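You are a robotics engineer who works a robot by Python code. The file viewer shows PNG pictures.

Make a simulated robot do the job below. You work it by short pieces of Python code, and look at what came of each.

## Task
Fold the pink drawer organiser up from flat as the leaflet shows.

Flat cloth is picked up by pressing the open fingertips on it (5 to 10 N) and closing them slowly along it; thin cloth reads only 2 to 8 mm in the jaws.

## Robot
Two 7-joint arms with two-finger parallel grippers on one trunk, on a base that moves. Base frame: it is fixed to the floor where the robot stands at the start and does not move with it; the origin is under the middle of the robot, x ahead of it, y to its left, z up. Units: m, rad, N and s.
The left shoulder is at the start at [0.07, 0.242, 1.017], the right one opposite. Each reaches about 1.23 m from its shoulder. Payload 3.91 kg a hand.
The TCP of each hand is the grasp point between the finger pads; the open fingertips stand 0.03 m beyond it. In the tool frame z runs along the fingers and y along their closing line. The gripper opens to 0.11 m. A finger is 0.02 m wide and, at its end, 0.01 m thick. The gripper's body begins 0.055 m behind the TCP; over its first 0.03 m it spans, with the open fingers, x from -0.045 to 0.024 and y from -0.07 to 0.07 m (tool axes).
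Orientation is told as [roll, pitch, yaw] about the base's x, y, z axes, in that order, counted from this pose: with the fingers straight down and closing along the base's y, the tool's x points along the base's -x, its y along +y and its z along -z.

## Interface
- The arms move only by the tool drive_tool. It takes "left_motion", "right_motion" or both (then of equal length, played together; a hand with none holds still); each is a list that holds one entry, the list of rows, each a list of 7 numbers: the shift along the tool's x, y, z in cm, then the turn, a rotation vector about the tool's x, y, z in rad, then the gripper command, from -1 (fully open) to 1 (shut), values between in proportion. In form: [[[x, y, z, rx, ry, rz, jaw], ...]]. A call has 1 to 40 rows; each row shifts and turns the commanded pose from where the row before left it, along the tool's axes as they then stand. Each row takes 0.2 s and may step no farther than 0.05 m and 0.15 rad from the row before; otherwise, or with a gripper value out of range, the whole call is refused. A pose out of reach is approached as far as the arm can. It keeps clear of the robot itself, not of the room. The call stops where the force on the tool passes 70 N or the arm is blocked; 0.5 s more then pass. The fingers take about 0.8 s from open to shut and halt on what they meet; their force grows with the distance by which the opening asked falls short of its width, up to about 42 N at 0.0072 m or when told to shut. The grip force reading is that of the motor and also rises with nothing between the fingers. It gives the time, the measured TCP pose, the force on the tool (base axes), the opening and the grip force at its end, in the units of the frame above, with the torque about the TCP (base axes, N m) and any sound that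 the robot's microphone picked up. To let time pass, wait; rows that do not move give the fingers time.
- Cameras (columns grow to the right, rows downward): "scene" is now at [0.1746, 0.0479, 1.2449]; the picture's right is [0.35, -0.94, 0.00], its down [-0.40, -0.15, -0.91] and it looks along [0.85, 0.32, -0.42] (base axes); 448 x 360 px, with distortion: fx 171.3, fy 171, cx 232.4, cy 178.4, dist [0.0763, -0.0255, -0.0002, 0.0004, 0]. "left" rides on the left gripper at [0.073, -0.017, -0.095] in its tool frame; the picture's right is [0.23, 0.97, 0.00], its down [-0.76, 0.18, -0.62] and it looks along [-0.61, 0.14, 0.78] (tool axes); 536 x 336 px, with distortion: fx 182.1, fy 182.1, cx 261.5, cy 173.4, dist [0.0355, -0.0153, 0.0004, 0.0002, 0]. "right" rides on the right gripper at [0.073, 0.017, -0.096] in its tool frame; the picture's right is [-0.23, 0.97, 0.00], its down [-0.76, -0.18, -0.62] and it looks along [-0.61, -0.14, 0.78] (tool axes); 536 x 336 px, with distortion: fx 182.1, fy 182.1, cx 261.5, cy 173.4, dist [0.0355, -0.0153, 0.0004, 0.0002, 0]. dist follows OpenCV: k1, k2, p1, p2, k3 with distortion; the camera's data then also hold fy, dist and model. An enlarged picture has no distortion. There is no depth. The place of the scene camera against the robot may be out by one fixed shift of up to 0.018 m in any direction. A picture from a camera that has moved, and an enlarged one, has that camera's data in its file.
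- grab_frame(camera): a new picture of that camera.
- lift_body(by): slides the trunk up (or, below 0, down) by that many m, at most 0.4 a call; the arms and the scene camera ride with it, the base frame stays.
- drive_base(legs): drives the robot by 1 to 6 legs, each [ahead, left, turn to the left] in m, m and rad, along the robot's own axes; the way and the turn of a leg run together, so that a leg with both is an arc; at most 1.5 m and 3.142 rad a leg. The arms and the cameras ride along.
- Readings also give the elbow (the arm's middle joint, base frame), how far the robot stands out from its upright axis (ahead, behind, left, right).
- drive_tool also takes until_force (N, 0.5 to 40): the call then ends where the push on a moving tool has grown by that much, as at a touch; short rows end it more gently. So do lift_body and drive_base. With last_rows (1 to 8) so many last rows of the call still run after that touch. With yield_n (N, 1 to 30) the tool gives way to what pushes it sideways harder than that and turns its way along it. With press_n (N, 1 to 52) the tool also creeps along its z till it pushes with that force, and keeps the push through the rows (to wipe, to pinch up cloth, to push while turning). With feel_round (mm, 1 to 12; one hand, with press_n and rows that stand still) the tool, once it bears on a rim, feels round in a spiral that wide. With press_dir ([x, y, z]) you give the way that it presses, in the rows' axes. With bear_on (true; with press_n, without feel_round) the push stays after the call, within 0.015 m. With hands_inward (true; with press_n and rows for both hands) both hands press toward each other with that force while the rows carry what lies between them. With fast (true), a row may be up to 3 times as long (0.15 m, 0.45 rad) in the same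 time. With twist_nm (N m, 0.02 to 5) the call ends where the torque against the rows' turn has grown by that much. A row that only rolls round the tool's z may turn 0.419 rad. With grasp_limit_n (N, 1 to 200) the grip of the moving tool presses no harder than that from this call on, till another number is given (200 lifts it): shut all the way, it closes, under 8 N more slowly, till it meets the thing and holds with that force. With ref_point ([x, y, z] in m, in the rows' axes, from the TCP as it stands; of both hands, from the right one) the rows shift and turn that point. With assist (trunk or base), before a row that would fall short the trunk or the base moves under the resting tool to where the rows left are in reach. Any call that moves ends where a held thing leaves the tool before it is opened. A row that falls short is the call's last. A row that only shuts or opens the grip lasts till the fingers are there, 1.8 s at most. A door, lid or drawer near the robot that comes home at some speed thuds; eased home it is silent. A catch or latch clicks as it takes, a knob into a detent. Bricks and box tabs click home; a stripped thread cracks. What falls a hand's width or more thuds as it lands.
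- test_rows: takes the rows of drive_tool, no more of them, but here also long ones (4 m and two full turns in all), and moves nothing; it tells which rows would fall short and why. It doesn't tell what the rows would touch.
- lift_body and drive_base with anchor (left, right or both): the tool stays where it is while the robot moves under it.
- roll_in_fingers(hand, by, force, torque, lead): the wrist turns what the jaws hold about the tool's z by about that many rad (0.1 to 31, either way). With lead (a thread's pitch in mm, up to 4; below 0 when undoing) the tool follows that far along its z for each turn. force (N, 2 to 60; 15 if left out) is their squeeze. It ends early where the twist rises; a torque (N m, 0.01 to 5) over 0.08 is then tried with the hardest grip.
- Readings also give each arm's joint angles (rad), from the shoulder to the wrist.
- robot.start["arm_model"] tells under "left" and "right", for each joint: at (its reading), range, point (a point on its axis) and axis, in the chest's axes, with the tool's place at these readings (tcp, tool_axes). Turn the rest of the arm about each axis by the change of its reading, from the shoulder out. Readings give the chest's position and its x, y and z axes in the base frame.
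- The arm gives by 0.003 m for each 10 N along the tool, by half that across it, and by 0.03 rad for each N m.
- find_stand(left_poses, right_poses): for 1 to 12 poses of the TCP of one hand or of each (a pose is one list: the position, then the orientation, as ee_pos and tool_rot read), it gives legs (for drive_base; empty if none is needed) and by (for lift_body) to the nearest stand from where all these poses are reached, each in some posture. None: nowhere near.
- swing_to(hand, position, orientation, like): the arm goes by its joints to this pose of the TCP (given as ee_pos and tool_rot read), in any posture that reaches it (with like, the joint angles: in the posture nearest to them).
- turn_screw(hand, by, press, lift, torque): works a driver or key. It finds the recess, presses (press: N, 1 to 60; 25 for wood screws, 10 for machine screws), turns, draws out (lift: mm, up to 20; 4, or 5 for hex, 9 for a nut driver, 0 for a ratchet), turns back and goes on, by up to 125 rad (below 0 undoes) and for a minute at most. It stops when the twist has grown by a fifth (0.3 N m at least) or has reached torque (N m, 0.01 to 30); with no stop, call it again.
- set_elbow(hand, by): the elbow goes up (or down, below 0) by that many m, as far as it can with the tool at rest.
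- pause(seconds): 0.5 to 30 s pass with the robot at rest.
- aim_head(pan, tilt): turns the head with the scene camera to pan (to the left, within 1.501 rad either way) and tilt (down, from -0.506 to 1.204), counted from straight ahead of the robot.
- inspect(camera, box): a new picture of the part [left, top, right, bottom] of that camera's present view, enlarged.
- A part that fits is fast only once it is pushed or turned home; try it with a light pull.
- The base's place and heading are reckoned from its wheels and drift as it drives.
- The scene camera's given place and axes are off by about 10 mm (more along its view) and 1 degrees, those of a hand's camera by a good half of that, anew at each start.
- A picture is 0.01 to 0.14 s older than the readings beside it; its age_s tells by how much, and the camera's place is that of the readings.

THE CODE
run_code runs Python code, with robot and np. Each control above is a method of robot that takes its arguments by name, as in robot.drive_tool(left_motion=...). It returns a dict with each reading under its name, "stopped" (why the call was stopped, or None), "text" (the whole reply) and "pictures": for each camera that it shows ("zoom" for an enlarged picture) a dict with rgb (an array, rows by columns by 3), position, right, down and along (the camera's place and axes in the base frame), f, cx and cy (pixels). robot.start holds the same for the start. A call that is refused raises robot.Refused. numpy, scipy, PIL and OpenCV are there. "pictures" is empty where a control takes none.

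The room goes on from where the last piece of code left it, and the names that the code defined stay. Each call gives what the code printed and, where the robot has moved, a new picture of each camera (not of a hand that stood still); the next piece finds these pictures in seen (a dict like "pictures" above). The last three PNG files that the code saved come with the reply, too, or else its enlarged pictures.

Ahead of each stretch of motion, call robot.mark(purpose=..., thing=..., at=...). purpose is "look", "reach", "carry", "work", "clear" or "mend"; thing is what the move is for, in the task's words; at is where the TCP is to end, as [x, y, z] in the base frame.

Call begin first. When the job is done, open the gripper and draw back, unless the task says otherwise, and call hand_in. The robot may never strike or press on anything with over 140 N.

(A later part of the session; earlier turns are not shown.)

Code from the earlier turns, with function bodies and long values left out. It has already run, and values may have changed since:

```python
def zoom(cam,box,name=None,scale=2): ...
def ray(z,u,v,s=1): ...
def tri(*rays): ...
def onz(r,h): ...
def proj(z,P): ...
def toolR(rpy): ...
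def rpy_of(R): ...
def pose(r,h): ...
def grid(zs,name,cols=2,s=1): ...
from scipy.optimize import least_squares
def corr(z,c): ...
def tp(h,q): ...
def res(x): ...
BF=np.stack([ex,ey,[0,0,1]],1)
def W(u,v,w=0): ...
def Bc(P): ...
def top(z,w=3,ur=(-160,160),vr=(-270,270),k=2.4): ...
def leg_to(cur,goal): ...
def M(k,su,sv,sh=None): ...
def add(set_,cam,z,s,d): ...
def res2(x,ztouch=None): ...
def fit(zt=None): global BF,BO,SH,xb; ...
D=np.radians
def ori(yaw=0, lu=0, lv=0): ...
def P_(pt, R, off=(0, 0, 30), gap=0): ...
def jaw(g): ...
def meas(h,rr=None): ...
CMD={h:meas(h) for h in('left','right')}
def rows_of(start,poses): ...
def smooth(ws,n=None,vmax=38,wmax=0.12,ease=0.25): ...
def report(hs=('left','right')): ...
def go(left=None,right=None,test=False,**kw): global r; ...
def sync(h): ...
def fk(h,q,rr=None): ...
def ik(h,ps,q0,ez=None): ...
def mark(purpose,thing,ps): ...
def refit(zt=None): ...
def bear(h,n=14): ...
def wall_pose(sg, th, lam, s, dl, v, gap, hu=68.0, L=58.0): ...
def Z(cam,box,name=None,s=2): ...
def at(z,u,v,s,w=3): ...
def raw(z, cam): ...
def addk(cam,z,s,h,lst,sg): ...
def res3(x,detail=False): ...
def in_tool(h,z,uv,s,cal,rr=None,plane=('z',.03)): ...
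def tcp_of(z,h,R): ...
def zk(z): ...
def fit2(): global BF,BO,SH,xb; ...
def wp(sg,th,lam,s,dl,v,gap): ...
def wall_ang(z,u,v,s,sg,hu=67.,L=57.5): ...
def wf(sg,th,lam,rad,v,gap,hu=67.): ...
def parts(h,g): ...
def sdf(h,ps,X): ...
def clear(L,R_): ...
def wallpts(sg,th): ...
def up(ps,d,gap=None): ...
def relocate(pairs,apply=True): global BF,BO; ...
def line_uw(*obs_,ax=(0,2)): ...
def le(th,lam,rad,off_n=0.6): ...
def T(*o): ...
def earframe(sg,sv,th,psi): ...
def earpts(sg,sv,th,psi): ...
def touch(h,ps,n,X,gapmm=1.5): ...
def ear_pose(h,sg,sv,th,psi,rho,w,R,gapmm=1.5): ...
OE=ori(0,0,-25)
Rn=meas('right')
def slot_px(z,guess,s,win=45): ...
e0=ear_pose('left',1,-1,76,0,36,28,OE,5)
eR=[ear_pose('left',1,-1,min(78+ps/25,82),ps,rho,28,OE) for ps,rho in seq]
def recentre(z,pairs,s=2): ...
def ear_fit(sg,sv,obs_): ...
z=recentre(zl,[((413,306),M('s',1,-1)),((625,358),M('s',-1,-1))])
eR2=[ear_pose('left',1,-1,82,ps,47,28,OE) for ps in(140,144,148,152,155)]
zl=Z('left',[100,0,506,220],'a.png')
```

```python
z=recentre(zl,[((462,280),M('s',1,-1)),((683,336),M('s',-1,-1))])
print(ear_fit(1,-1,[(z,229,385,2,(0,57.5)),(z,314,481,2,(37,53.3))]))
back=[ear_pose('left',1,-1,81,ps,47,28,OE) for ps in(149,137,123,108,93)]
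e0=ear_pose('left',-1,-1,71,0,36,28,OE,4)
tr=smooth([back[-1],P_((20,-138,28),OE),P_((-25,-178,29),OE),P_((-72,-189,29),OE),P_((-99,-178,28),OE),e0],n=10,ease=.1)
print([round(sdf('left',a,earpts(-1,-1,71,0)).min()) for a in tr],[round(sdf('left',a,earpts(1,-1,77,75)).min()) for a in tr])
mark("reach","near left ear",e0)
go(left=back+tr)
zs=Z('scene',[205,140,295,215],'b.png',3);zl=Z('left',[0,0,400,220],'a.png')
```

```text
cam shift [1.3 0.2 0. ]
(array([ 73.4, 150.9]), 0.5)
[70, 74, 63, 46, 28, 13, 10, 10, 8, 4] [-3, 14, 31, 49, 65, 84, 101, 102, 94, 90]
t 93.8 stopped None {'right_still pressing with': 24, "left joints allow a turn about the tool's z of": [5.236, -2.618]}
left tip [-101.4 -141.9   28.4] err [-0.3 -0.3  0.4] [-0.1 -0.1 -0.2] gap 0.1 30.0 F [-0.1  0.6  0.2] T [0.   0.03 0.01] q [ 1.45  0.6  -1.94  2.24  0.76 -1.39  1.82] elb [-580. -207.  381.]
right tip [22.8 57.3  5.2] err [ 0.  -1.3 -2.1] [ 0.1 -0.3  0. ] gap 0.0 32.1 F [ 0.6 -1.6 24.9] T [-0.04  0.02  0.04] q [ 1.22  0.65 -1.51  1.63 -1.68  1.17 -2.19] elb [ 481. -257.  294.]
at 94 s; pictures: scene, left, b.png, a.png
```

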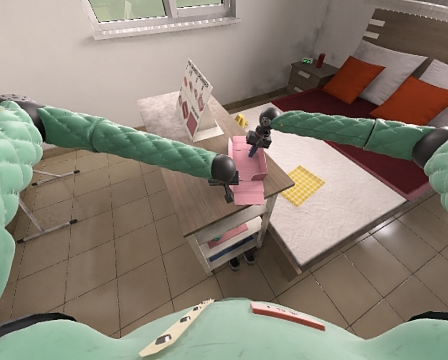

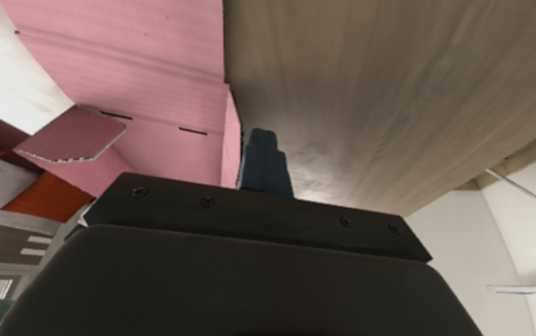

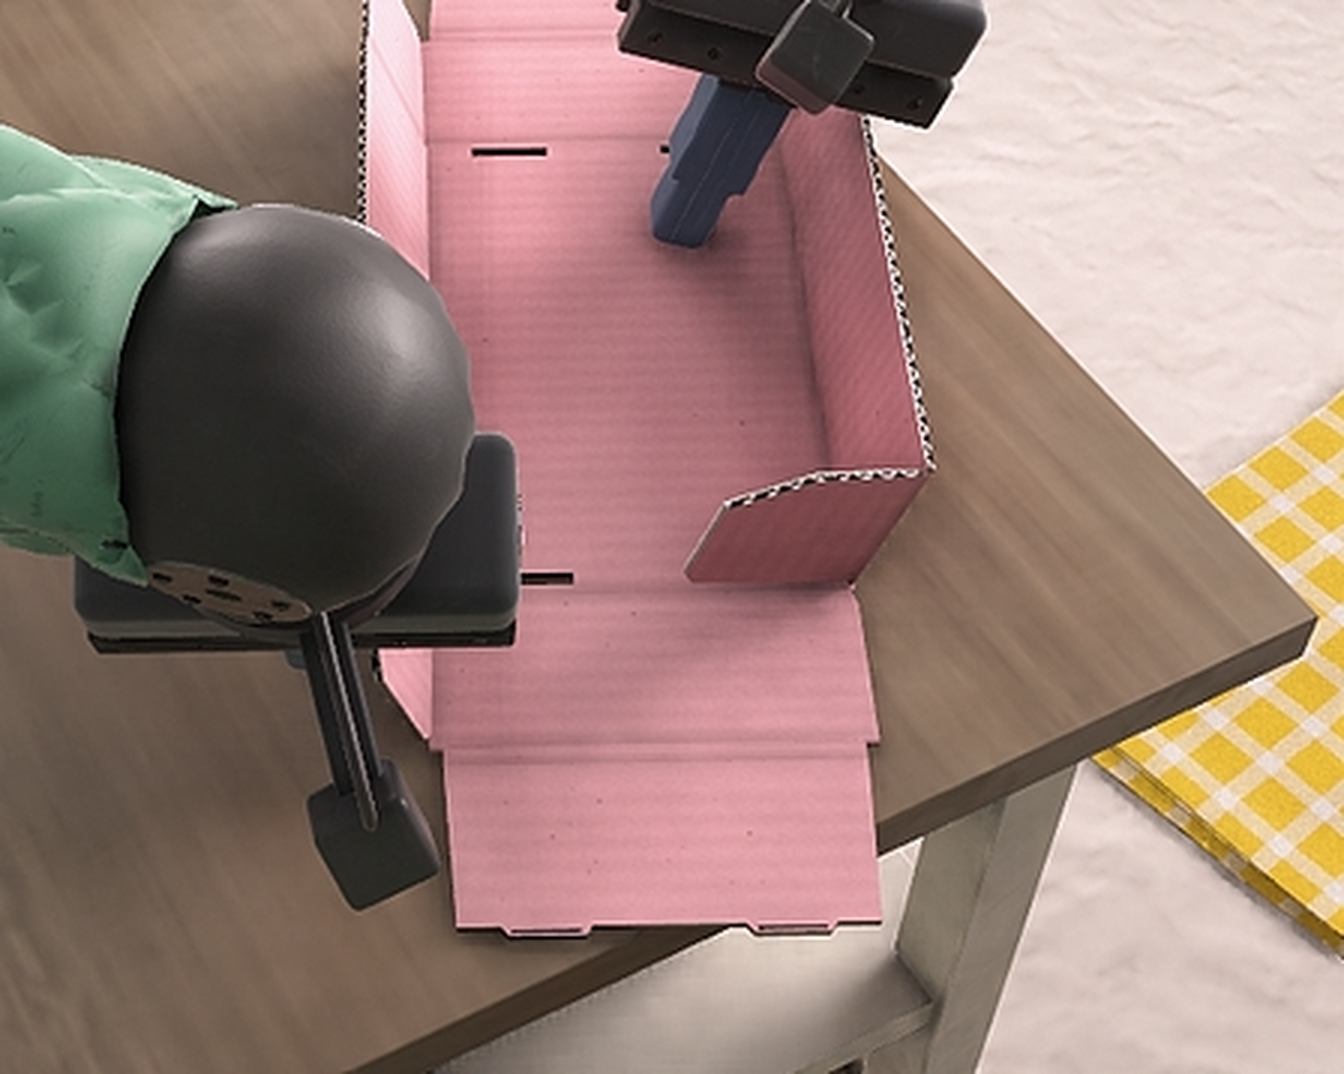

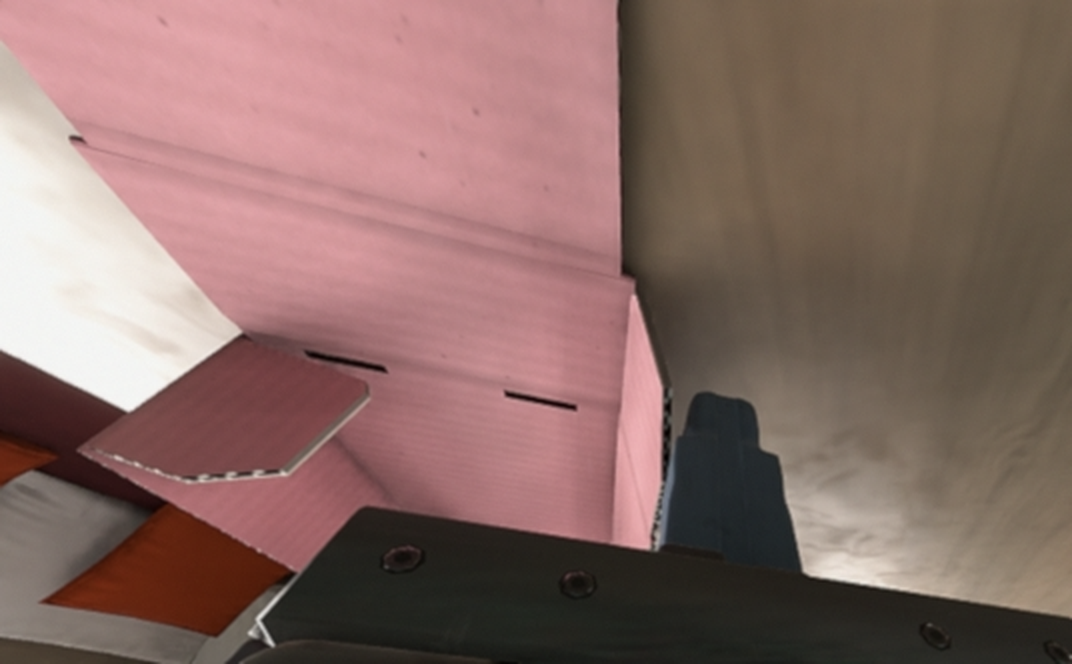

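```python
print(ear_fit(1,-1,[(zs,931,468,3,(0,57.5)),(zs,822,474,3,(37,53.3)),(zs,725,504,3,(62.5,39)),(zl,188,480,2,(37,53.3)),(zl,286,472,2,(62.5,39))]))
seq=((0,38),(10,38),(22,39),(35,40),(48,41),(61,42),(74,43),(87,44),(100,45),(113,46),(125,47),(136,48),(145,49),(151,49),(154,49))
eL=[ear_pose('left',-1,-1,min(73+ps/15,80),ps,rho,28,OE) for ps,rho in seq]
back=[ear_pose('left',-1,-1,80,ps,rho,27,OE) for ps,rho in((149,49),(137,50),(123,50),(108,51),(95,51),(85,51),(77,51))]
back.append(up(back[-1],(0,-7,2)))
print([clear(a,Rn) for a in eL],[round(sdf('left',a,earpts(1,-1,74,80)).min()) for a in eL+back])
mark("work","fold in the near left ear",eL[-1])
go(left=eL+back)
zs=Z('scene',[205,140,295,215],'b.png',3);zl=Z('left',[60,40,460,240],'a.png')
```

```text
(array([71.2, 78.3]), 2.5)
[113, 112, 108, 101, 94, 86, 75, 64, 55, 45, 36, 28, 22, 21, 20] [89, 85, 80, 67, 55, 44, 34, 27, 23, 24, 27, 33, 39, 38, 38, 37, 33, 24, 18, 18, 21, 24, 27]
t 98.9 stopped None {'right_still pressing with': 24, "left joints allow a turn about the tool's z of": [5.411, -2.443]}
left tip [ -23.5 -135.8   29.7] err [0.1 0.2 0.7] [-0.1 -0.1 -0.2] gap 0.1 29.8 F [-0.5  0.   0.2] T [ 0.   -0.02 -0.02] q [ 1.42  0.45 -1.89  2.15  0.8  -1.44  1.86] elb [-503. -173.  366.]
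right tip [22.6 57.4  5.2] err [ 0.  -1.3 -2.1] [ 0.2 -0.  -0.1] gap 0.0 32.3 F [ 0.1 -2.  24.8] T [-0.05  0.04  0.01] q [ 1.22  0.65 -1.51  1.63 -1.68  1.17 -2.19] elb [ 482. -254.  298.]
at 99 s; pictures: scene, left, b.png, a.png
```

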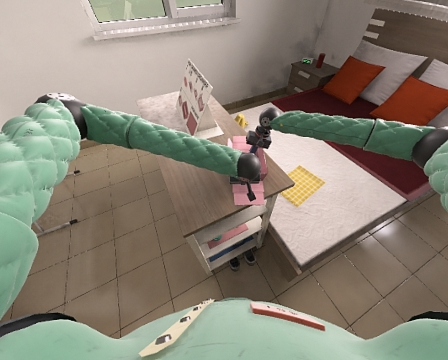

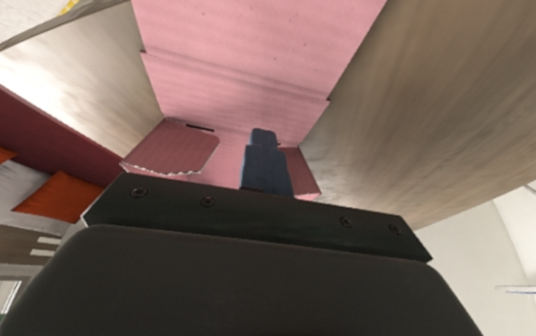

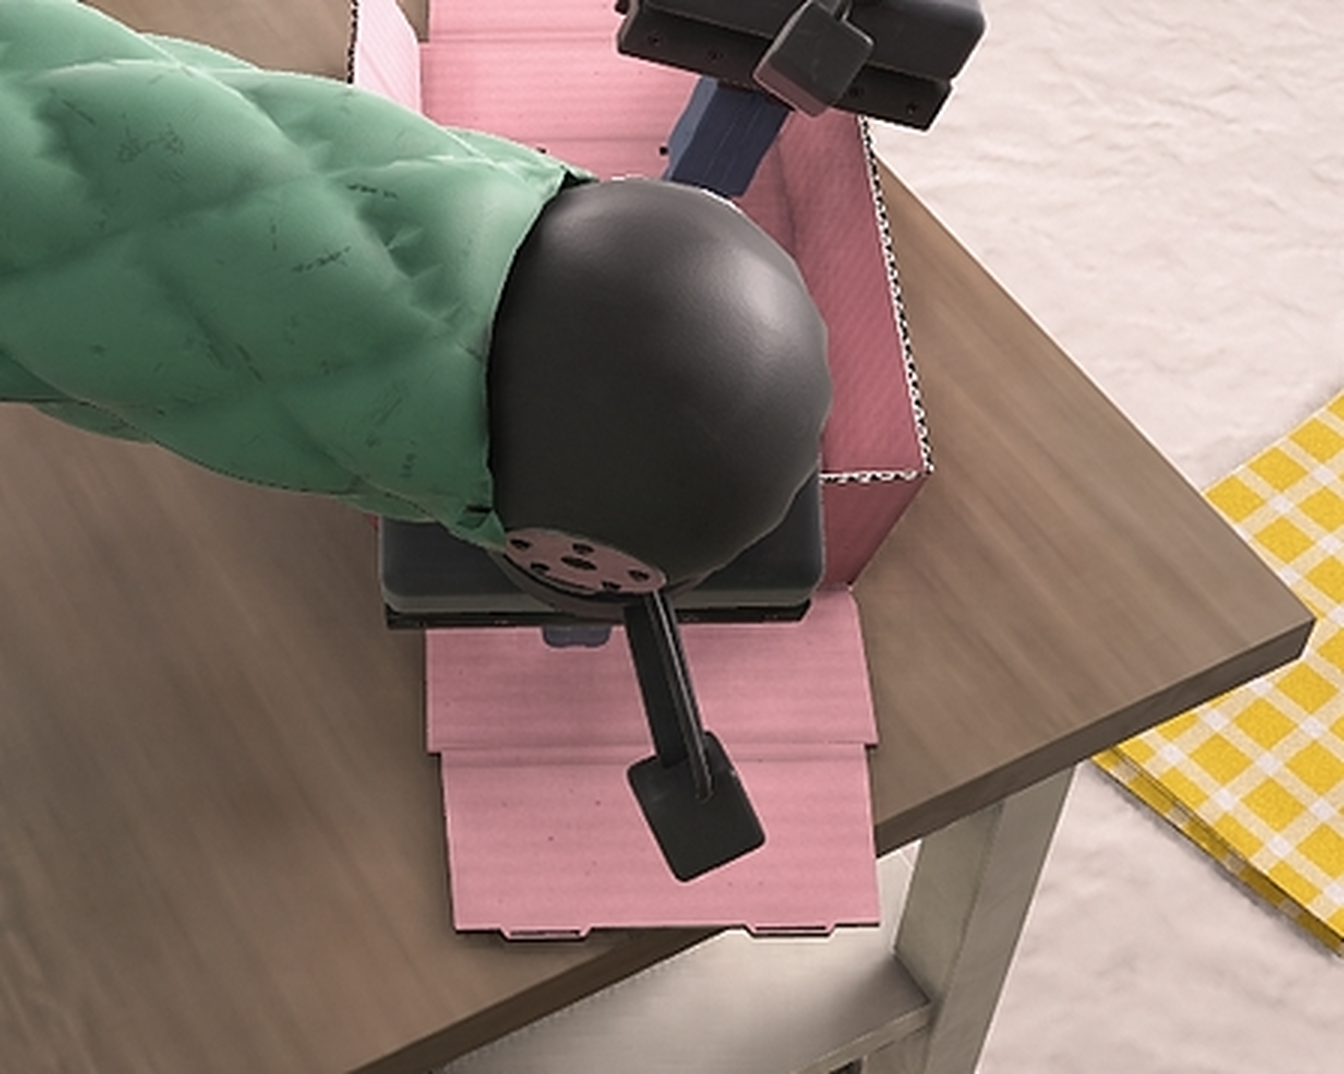

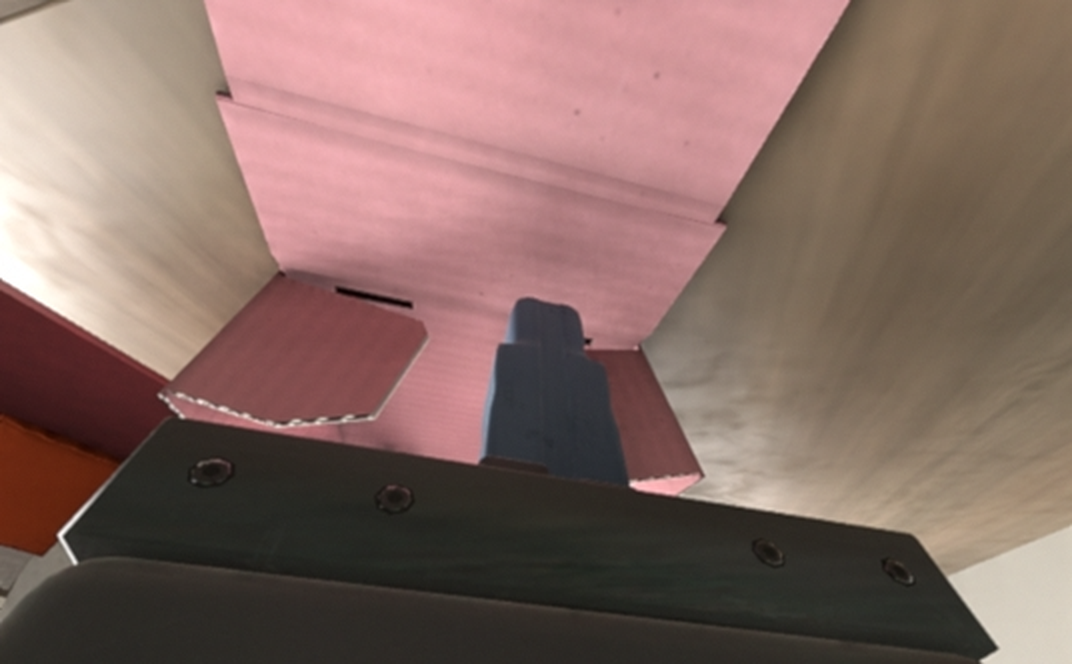

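```python
z=recentre(zl,[((374,297),M('s',1,-1))])
print(ear_fit(1,-1,[(z,161,397,2,(0,57.5)),(z,284,424,2,(37,53.3)),(z,374,417,2,(62.5,39))]),wall_ang(z,702,476,2,-1),wall_ang(zs,351,60,3,-1))
m=meas('right');CMD['right']=(m[0]+[0,0.8,-8.3],m[1],0)
HL=ori(0,-10,-17);lowL=(10,10,30)
OF=ori(0,3,14)
f0=ear_pose('right',1,1,71,0,36,28,OF,5)
R1=up(CMD['right'],(0,0,14))
Rp=[up(CMD['right'],(0,0,6))]+smooth([R1,P_((35,80,62),ori(0,14,4)),P_((70,118,76),ori(0,8,10)),P_((106,140,66),OF),f0],n=11,ease=.12)
Lp=smooth([CMD['left'],P_((-21,-146,68),OE),P_((-16,-118,84),ori(0,-3,-22)),P_((-10,-68,70),ori(0,-8,-18)),P_((-18,-55,9),HL,lowL)],n=12,ease=.15)
def boxpts(tl,tr_,pn,pf): return np.vstack([wallpts(-1,tl),wallpts(1,tr_),earpts(-1,-1,tl,pn),earpts(1,-1,tr_,pn),earpts(-1,1,tl,pf),earpts(1,1,tr_,pf)])
X=boxpts(69,72,79,0)
print([clear(a,b) for a,b in zip(Lp,Rp)],[round(sdf('left',a,X).min()) for a in Lp],[round(sdf('right',a,X).min()) for a in Rp])
fR=[ear_pose('right',1,1,min(74+ps/15,81),ps,rho,28,OF) for ps,rho in seq]
bseq=((149,49),(137,50),(123,50),(108,51),(93,51))
bR=[ear_pose('right',1,1,81,ps,rho,27,OF) for ps,rho in bseq]
g0=ear_pose('right',-1,1,69,0,36,29,OF,4)
trf=smooth([bR[-1],P_((17,139,28),OF),P_((-25,178,29),OF),P_((-72,189,29),OF),P_((-101,178,29),OF),g0],n=10,ease=.1)
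fL=[ear_pose('right',-1,1,min(71+ps/15,80),ps,rho,29,OF) for ps,rho in seq]
bL=[ear_pose('right',-1,1,80,ps,rho,28,OF) for ps,rho in bseq+((84,51),(77,51))];bL.append(up(bL[-1],(2,7,1)))
Lh=up(Lp[-1],(0,0,-6));print([clear(Lh,b) for b in fR+fL],[round(sdf('right',a,earpts(-1,1,69,0)).min()) for a in trf])
go(Lp,Rp,test=True);go(right=Rp[-1:]+fR[::2]+trf+fL[::2],test=True)
print('leaflet top',Bc(np.array([0.7293+.005,0.7096-.004,1.0098])),'R wrist',[(a[0]-190*a[1][:,2]).round() for a in trf[5:]])
```

```text
cam shift [ 2.7 -0.1  0. ]
(array([72.9, 79.3]), 1.5) (65.5, -105) (65.9, 95)
[84, 92, 104, 105, 99, 102, 107, 116, 129, 129, 124, 122] [13, 18, 22, 24, 21, 19, 31, 41, 45, 44, 28, 21] [15, 31, 38, 39, 37, 28, 21, 20, 19, 14, 11, 6]
[123, 124, 123, 121, 115, 109, 101, 91, 82, 73, 64, 55, 48, 44, 43, 119, 122, 124, 124, 120, 112, 104, 93, 84, 75, 67, 59, 52, 49, 48] [77, 76, 62, 44, 27, 12, 9, 10, 7, 4]
every row is in reach
every row is in reach
leaflet top [-143.4234  244.8471  261.6841] R wrist [array([-51., 242., 242.]), array([-75., 240., 242.]), array([-90., 229., 242.]), array([-93., 209., 242.]), array([-93., 195., 242.])]
at 99 s; pictures: scene
```

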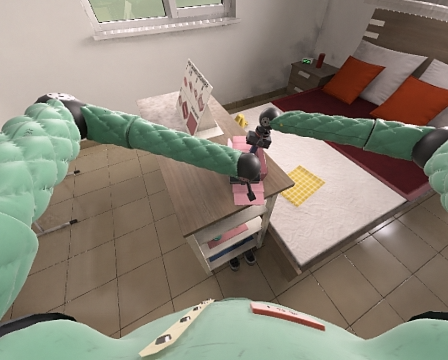

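```python
zs=Z('scene',[160,50,270,150],'b.png',3);zr=Z('right',[380,100,536,260],'a.png')
```

```text
at 99 s; pictures: b.png, a.png
```

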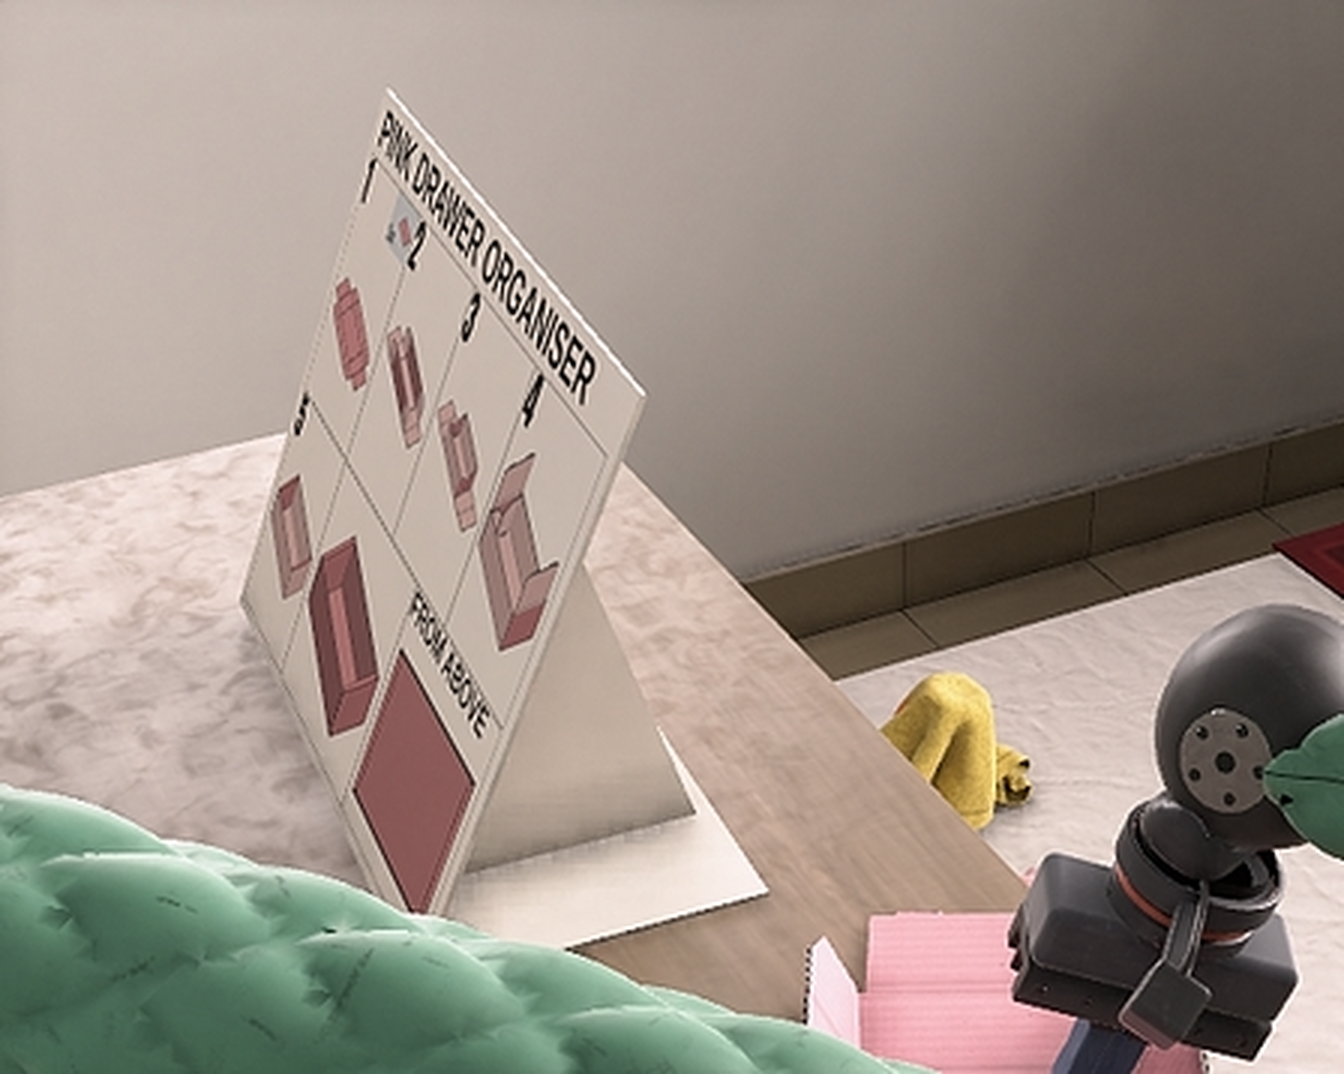

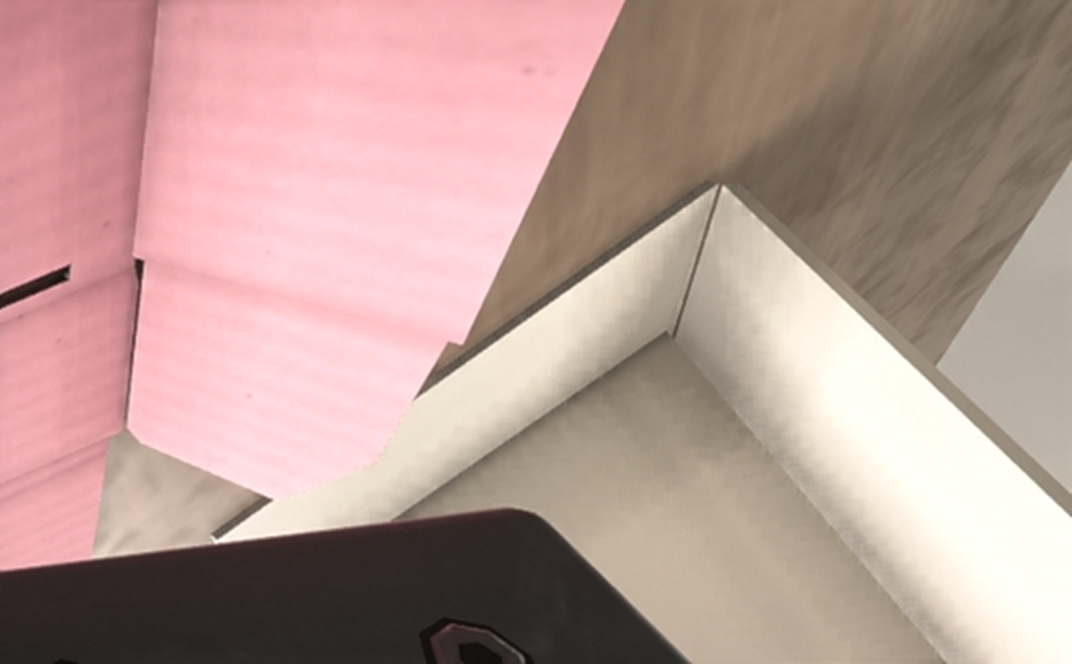

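```python
b1=at(zs,768,890,3,4);b0=at(zs,566,946,3,4);p,d=ray(zs,645,394,3);p=Bc(p);d=BF.T@d;n=np.cross(b1-b0,[0,0,1]);tp_=p+d*((b0-p)@n)/(d@n);fr=at(zr,719,184,2,4);print(b1,tp_,fr)
n/=np.linalg.norm(n);n*=np.sign(n[1])
LEAF=np.array([W(*(fr+(tp_-fr)*t+n*k)) for t in np.linspace(0,1,40) for k in(0,30,60)])
OG=ori(0,14,3)
g0=ear_pose('right',-1,1,66,0,34,37,OG,4)
trf=smooth([bR[-1],P_((16,140,34),OF),P_((-25,150,66),ori(0,9,9)),P_((-75,144,73),OG),P_((-108,140,66),OG),g0],n=11,ease=.15)
fL=[ear_pose('right',-1,1,min(69+ps/12,80),ps,rho,np.interp(ps,[0,60],[37,31]),ori(0,np.interp(ps,[0,75],[14,3]),np.interp(ps,[0,75],[3,14]))) for ps,rho in seq]
bL=[ear_pose('right',-1,1,80,ps,rho,30,OF) for ps,rho in bseq+((84,51),(77,51))];bL.append(up(bL[-1],(2,7,1)))
lc=[round(sdf('right',a,Bc(LEAF)).min()) for a in trf+fL];print(lc,[round(sdf('right',a,earpts(-1,1,66,0)).min()) for a in trf],min(clear(Lh,b) for b in trf+fL))
mark("reach","far right ear, and the floor to hold",f0)
go(Lp,Rp)
tg=P_((-18,-55,-1),HL,lowL);mark("work","hold down the floor of the pink drawer organiser",tg)
go(left=smooth([CMD['left'],tg],n=5,ease=0),until_force=3)
bear('left',16)
zr=Z('right',[140,0,536,240],'a.png')
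```

```text
[-113.8  252.7    4. ] [-150.4878  237.1741  265.437 ] [-283.8  176.5    4. ]
[144, 137, 134, 117, 100, 86, 74, 57, 52, 57, 60, 63, 61, 66, 76, 83, 89, 92, 101, 108, 114, 119, 122, 124, 124, 123] [79, 79, 75, 64, 50, 35, 25, 17, 14, 6, 4] 49
t 102.4 stopped None {"left joints allow a turn about the tool's z of": [5.061, -2.443], "right joints allow a turn about the tool's z of": [5.411, -0.524]}
left tip [ -7.4 -45.   13.9] err [1.1 0.6 0.2] [0.1 0.1 0. ] gap 0.1 30.0 F [ 0.4 -0.1 -0.3] T [-0.04  0.   -0.03] q [ 1.39  0.5  -1.8   1.95  0.97 -1.16  1.62] elb [-526. -183.  353.]
right tip [100.8 140.8  26.2] err [-0.1 -0.5 -1.9] [-0.3  0.1  0.2] gap 0.0 32.6 F [-0.   0.3  0.3] T [0.01 0.01 0.01] q [ 1.34  0.51 -1.56  1.25 -1.53  1.55 -2.42] elb [ 417. -202.  338.]
t 103.8 stopped stopped in row 5 (left hand): the force on the tool changed by as much as was asked; the commanded pose now lies on the row's line, as far along as the tool got {"left joints allow a turn about the tool's z of": [5.061, -2.443], 'stopped in row 5 (left hand)': "the force on the tool changed by as much as was asked; the commanded pose now lies on the row's line, as far along as the tool got"}
left tip [ -8.4 -46.7   9.2] err [ 0.1 -1.1  5.5] [0.1 0.1 0. ] gap 0.1 29.7 F [0.3 0.6 0.1] T [-0.03 -0.    0.01] q [ 1.38  0.5  -1.8   1.94  0.96 -1.16  1.62] elb [-528. -182.  349.]
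right tip [100.7 140.9  26. ] err [-0.2 -0.4 -2.1] [-0.3  0.1  0.2] gap 0.0 32.6 F [0.4 0.5 0.9] T [0.05 0.02 0.  ] q [ 1.34  0.51 -1.56  1.25 -1.53  1.55 -2.42] elb [ 417. -202.  338.]
t 104.4 stopped None {'left_mean force': [-1.0, 0.92, 10.08], 'left_still pressing with': 16, 'right_mean force': [0.21, 0.13, -0.06], "left joints allow a turn about the tool's z of": [5.061, -2.443]}
left tip [ -8.6 -46.4   8.8] err [-0.2  0.2 -0.4] [ 0.3 -0.   0. ] gap 0.1 30.0 F [ 1.9  1.6 16.5] T [ 0.06 -0.06  0.02] q [ 1.38  0.5  -1.8   1.94  0.96 -1.16  1.62] elb [-526. -186.  347.]
right tip [100.2 140.1  26. ] err [-0.9 -1.2 -2.1] [-0.3 -0.1  0.3] gap 0.0 32.6 F [-0.4  0.1 -0.7] T [-0.02 -0.01  0.01] q [ 1.34  0.51 -1.56  1.25 -1.53  1.55 -2.42] elb [ 417. -202.  338.]
at 104 s; pictures: scene, right, left, a.png
```

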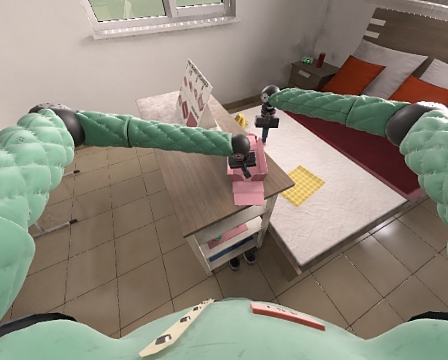

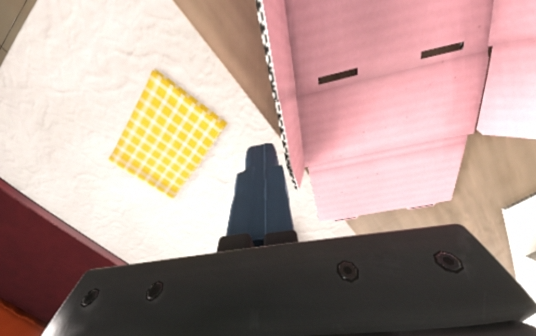

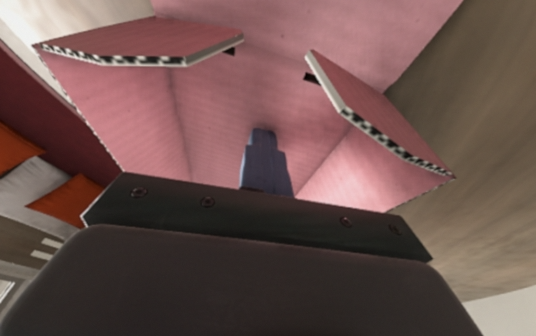

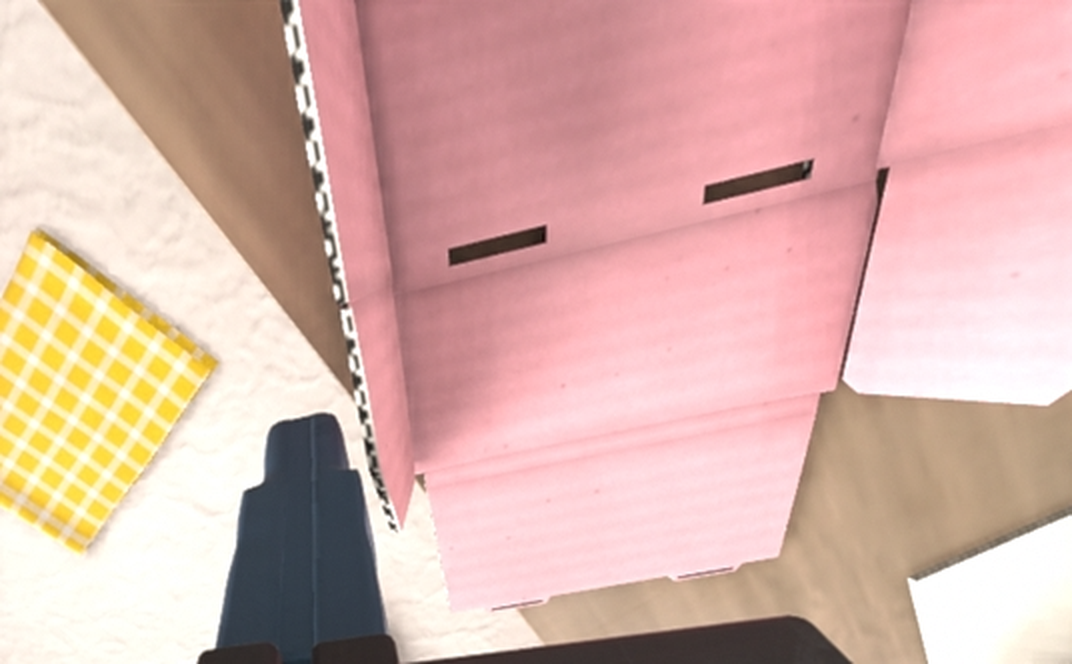

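```python
print(at(zr,497,246,2),at(zr,758,182,2),at(zr,450,611,2),'table edge',at(zr,517,612,2,0.5),at(zr,345,390,2,0.5),wall_ang(zr,320,170,2,1))
CMD['right']=up(CMD['right'],(-0.3,-0.6,-1.8))
mark("work","fold in the far right ear",fR[-1]);go(right=fR+bR)
mark("reach","far left ear",g0);go(right=trf)
zr=Z('right',[0,0,400,240],'a.png')
```

```text
[ 35.8 103.1   3. ] [-34.5 103.2   3. ] [ 62.  229.2   3. ] table edge [ 35.2 237.6   0.5] [ 86.1 134.6   0.5] (72.0, 84)
t 108.8 stopped None {'left_still pressing with': 16, "right joints allow a turn about the tool's z of": [5.236, -0.524]}
left tip [ -8.5 -46.3   8.8] err [0.1 0.1 0. ] [-0.1 -0.   0. ] gap 0.1 30.2 F [-1.2 -0.3 13.9] T [-0.03  0.04  0.02] q [ 1.38  0.5  -1.8   1.94  0.96 -1.16  1.61] elb [-526. -185.  347.]
right tip [ 18.6 111.   25.8] err [-0.3 -3.1 -1.3] [-0.4 -0.   0.2] gap 0.0 32.8 F [-0.3 -0.   0.1] T [-0.02  0.01  0.02] q [ 1.33  0.44 -1.56  1.31 -1.54  1.54 -2.3 ] elb [ 380. -191.  329.]
t 112.2 stopped None {'left_still pressing with': 16, "right joints allow a turn about the tool's z of": [5.236, -0.698]}
left tip [ -8.6 -46.3   8.8] err [-0.   0.1  0. ] [-0.1 -0.1 -0. ] gap 0.1 29.8 F [-0.5 -0.2 14.9] T [-0.01  0.05  0.02] q [ 1.38  0.5  -1.8   1.94  0.96 -1.16  1.62] elb [-526. -185.  347.]
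right tip [-107.2  138.8   37.7] err [-0.5 -0.6  0.7] [-0.1 -0.2  0.1] gap 0.0 32.7 F [0.1 0.6 0.6] T [-0.   -0.03  0.  ] q [ 1.3   0.34 -1.5   1.31 -1.63  1.32 -2.22] elb [ 331. -176.  310.]
at 112 s; pictures: scene, right, a.png
```

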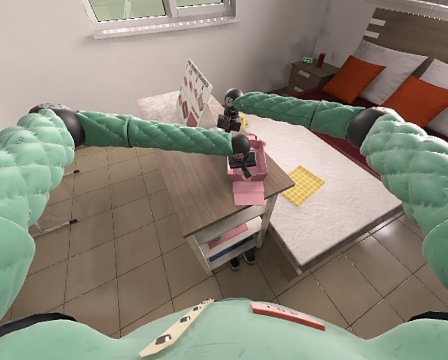

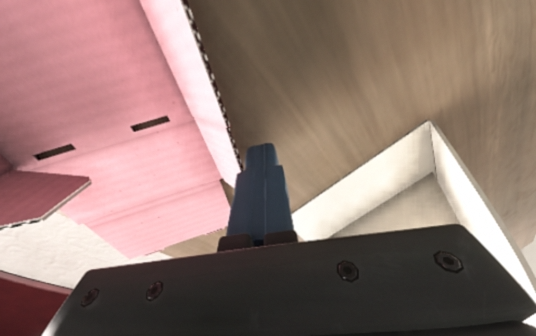

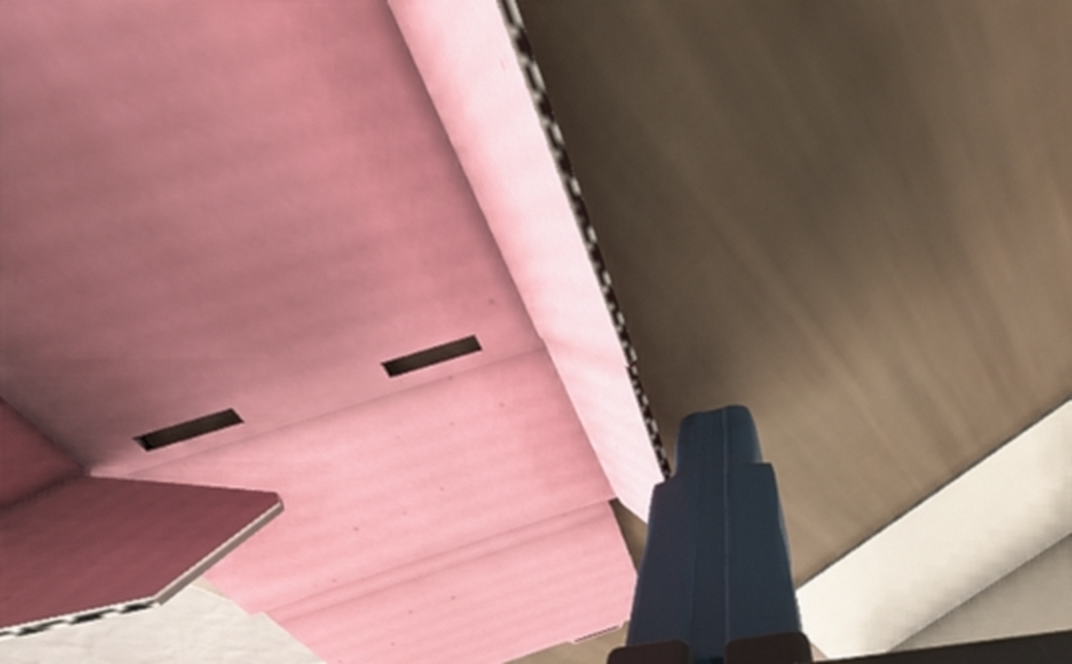

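```python
print(ear_fit(1,1,[(zr,158,600,2,(62.5,39)),(zr,282,506,2,(62.5,5))]),wall_ang(zr,575,200,2,-1))
mark("work","fold in the far left ear",fL[-1]);go(right=fL+bL)
zr=Z('right',[60,0,500,240],'a.png');zl=Z('left',[0,0,536,240],'b.png');zs=Z('scene',[205,120,295,210],'c.png',3)
```

```text
(array([72.3, 72.9]), 0.8) (65.4, 76)
t 117.3 stopped None {'left_still pressing with': 16, "right joints allow a turn about the tool's z of": [5.236, -0.524]}
left tip [ -8.5 -46.3   8.8] err [0.1 0.1 0. ] [-0.1 -0.1 -0. ] gap 0.1 30.3 F [-0.7  0.1 14.6] T [ 0.02 -0.04  0.05] q [ 1.38  0.5  -1.8   1.94  0.96 -1.16  1.62] elb [-526. -185.  347.]
right tip [-21.9 135.3  31.4] err [ 0.4 -1.   0.3] [-0.3  0.1  0.2] gap 0.0 32.9 F [-0.4  0.1  0.1] T [0.04 0.02 0.  ] q [ 1.34  0.35 -1.56  1.21 -1.53  1.54 -2.31] elb [ 336. -173.  331.]
at 117 s; pictures: scene, right, a.png, b.png, c.png
```

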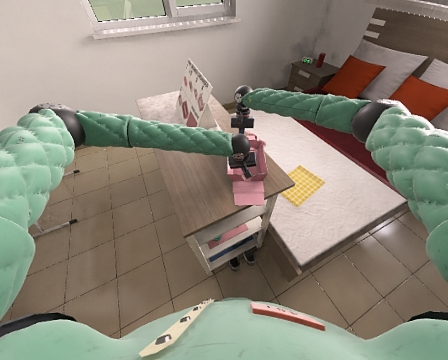

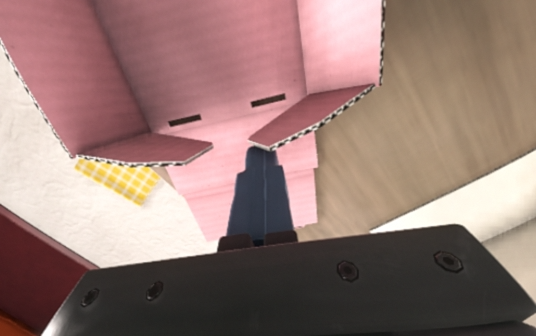

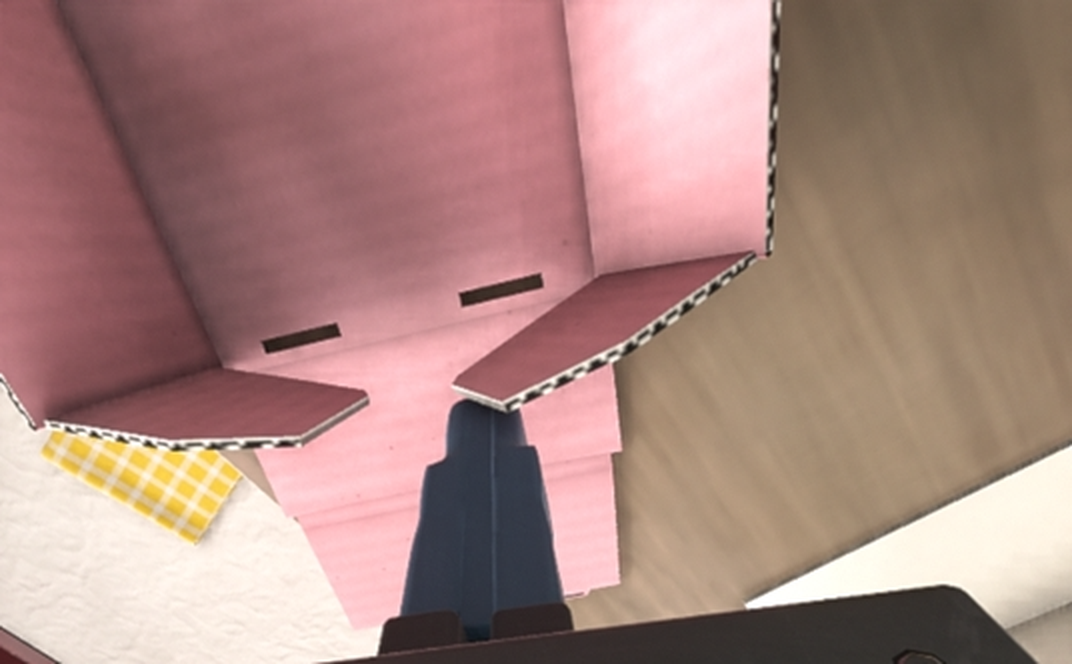

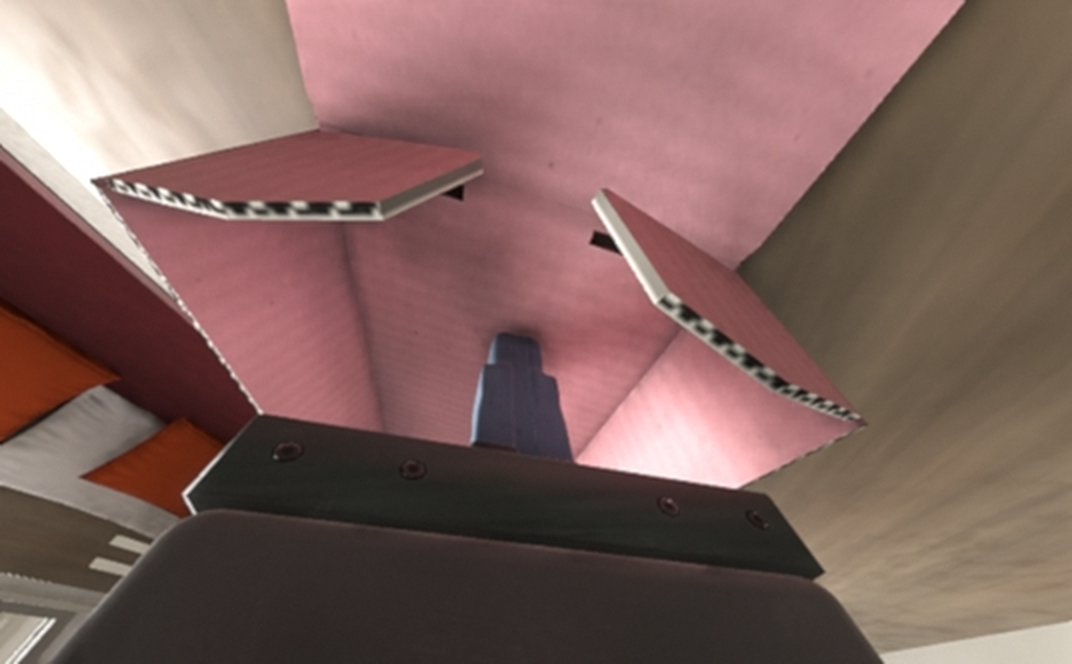

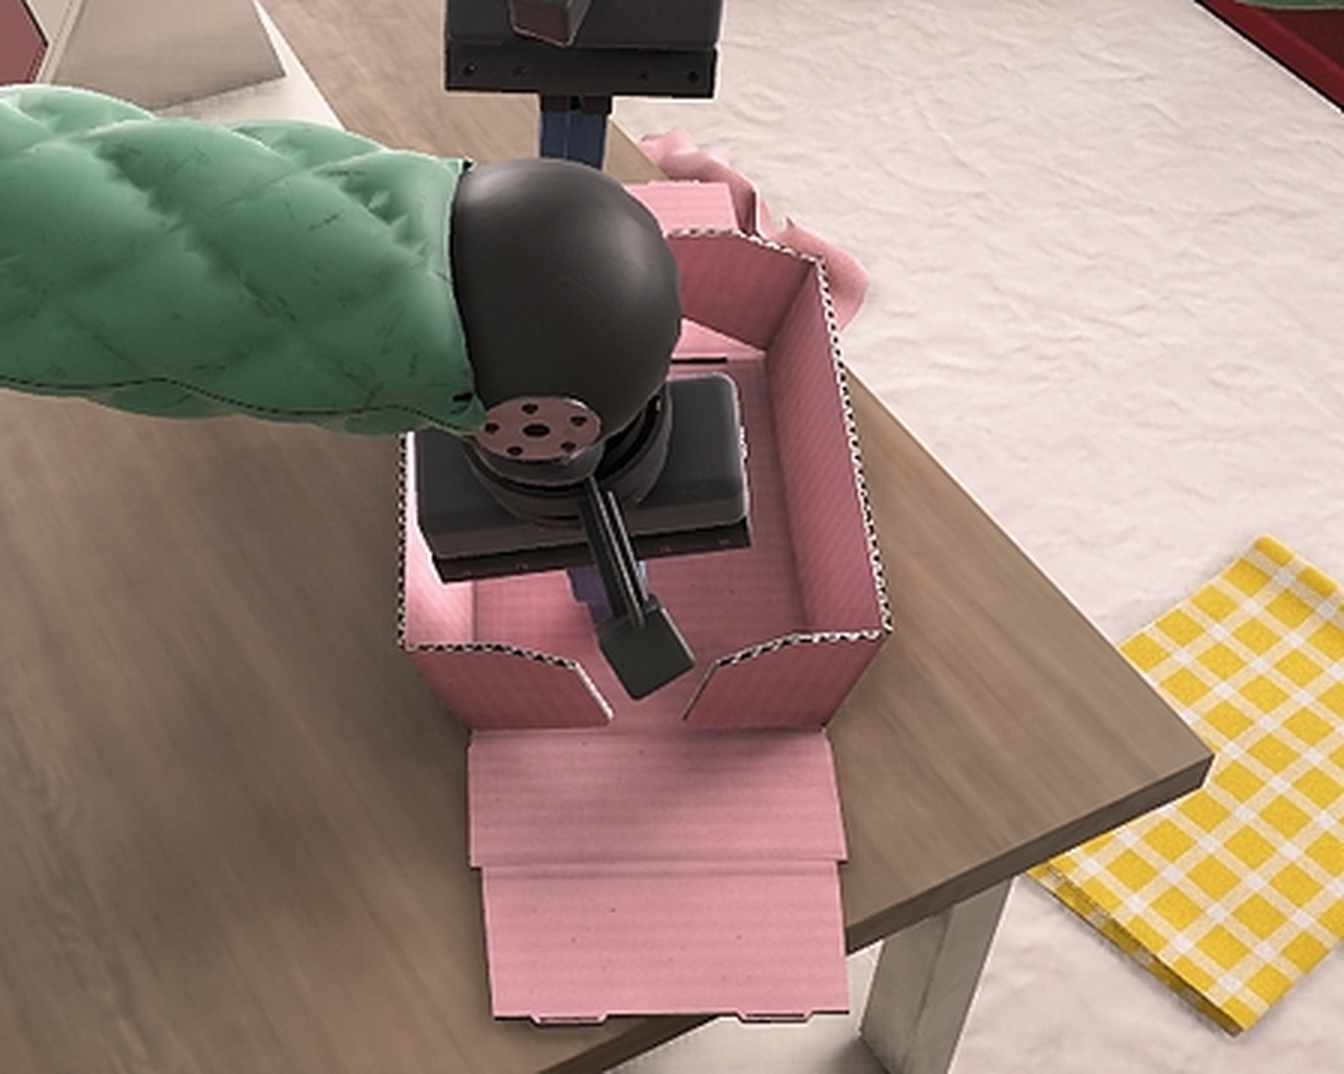

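```python
print(ear_fit(-1,1,[(zr,768,254,2,(0,57.5)),(zr,508,406,2,(62.5,39))]),ear_fit(1,1,[(zr,38,427,2,(0,57.5)),(zr,302,441,2,(62.5,39))]))
def flappts(sv,th,p1=0,p2=0):
    o=np.array([0,sv*108.5,2.]);out=[]
    for L,a,w0_,w1_ in((58.5,th,68,68),(6,th+p1,64.5,64.5),(56.5,th+p1+p2,64,61),(4,th+p1+p2,47,47)):
        e=np.array([0,sv*np.cos(D(a)),np.sin(D(a))])
        for t in np.linspace(0,1,max(2,int(L/2))): out+=[o+e*L*t+[u,0,0] for u in np.linspace(-1,1,41)*(w0_+(w1_-w0_)*t)]
        o=o+e*L
    return np.array(out)
def ff(th,lu=58,s=12,rho=107.5,du=0,dn=0):
    t=D(th);return P_(np.array([61.5+du,108.5,2])+rho*np.array([0,np.cos(t),np.sin(t)])+(1.5+dn)*np.array([0,np.sin(t),-np.cos(t)]),ori(0,lu),(10,10,30-s),0)
Rp=smooth([CMD['right'],P_((5,165,40),ori(0,16,10)),P_((70,212,26),ori(0,45,2)),ff(0,du=19,dn=-8),ff(0,du=15,dn=3),ff(0,dn=3)],n=15,ease=.15)
X=np.vstack([flappts(1,0),boxpts(68,72,79,73)]);print([round(sdf('right',a,X).min(),1) for a in Rp])
rise=[ff(th,lu,s) for th,lu,s in((1.5,58,12),(5,58,12),(11,58,12),(19,58,12),(28,58,12.5),(38,58,13),(48,57,14),(58,56,15),(68,54,16),(77,52,17),(85,50,18),(91,49,18),(94,48,18))]
go(right=Rp+rise,test=True)
print([round(sdf('right',a,boxpts(68,72,79,73)).min()) for a in rise],[clear(meas('left'),a) for a in rise])
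```

```text
(array([66.5, 70.5]), 2.0) (array([73.3, 71.8]), 1.4)
[np.float64(5.3), np.float64(12.5), np.float64(23.4), np.float64(31.8), np.float64(32.9), np.float64(31.3), np.float64(28.8), np.float64(25.5), np.float64(23.4), np.float64(22.9), np.float64(20.1), np.float64(14.4), np.float64(8.7), np.float64(7.7), np.float64(3.7)]
right hand would fall short: row 13 (row 13: joint 7 at its end (1 is at the shoulder); short by 0.003 m and 0.017 rad; another posture of the arm reaches the last pose; with assist the robot looks for a place from which the rows are in reach)
[64, 66, 69, 75, 82, 75, 64, 51, 37, 27, 21, 21, 21] [191, 190, 188, 184, 179, 173, 165, 156, 146, 136, 126, 119, 115]
at 117 s; pictures: scene
```

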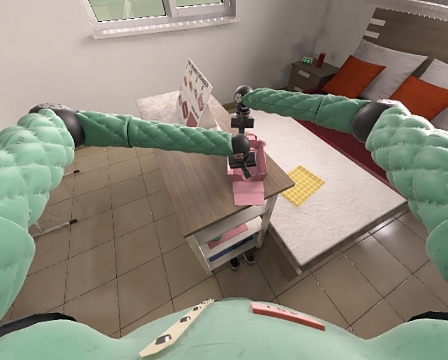

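```python
Rp=smooth([CMD['right'],P_((5,165,40),ori(0,16,10)),P_((66,212,26),ori(0,42,2)),ff(0,52,13.5,du=18,dn=-8),ff(0,52,13.5,du=14,dn=3),ff(0,52,13.5,dn=3)],n=14,ease=.15)
rise=[ff(th,lu,s) for th,lu,s in((1.5,52,13.5),(5,52,13.5),(11,52,13.5),(19,52,13.5),(28,52,14),(38,52,14.5),(48,52,15),(58,52,16),(68,52,17),(77,51,18),(85,50,18),(91,49,18),(94,48,18))]
go(right=Rp+rise,test=True)
mark("reach","far end wall",Rp[-1]);go(right=Rp)
zr=Z('right',[160,60,400,210],'a.png');zs=Z('scene',[225,115,295,170],'c.png',3)
```

```text
every row is in reach
t 120.5 stopped None {'left_still pressing with': 16, "right joints allow a turn about the tool's z of": [6.283, 0.0]}
left tip [ -8.4 -46.3   8.8] err [0.2 0.1 0. ] [-0.1  0.1 -0.2] gap 0.1 29.6 F [-2.8 -0.7 15.4] T [-0.04  0.08 -0.03] q [ 1.38  0.5  -1.8   1.94  0.96 -1.16  1.61] elb [-526. -185.  347.]
right tip [ 59.4 223.7 -19.3] err [ 2.2 -2.1 -0.5] [-0.3 -0.3  0.3] gap 0.0 32.0 F [-0.3 -0.  -0.5] T [-0.02  0.06 -0.03] q [ 1.02  0.47 -1.1   0.98 -1.19  1.18 -2.98] elb [ 400. -247.  207.]
at 120 s; pictures: scene, right, a.png, c.png
```

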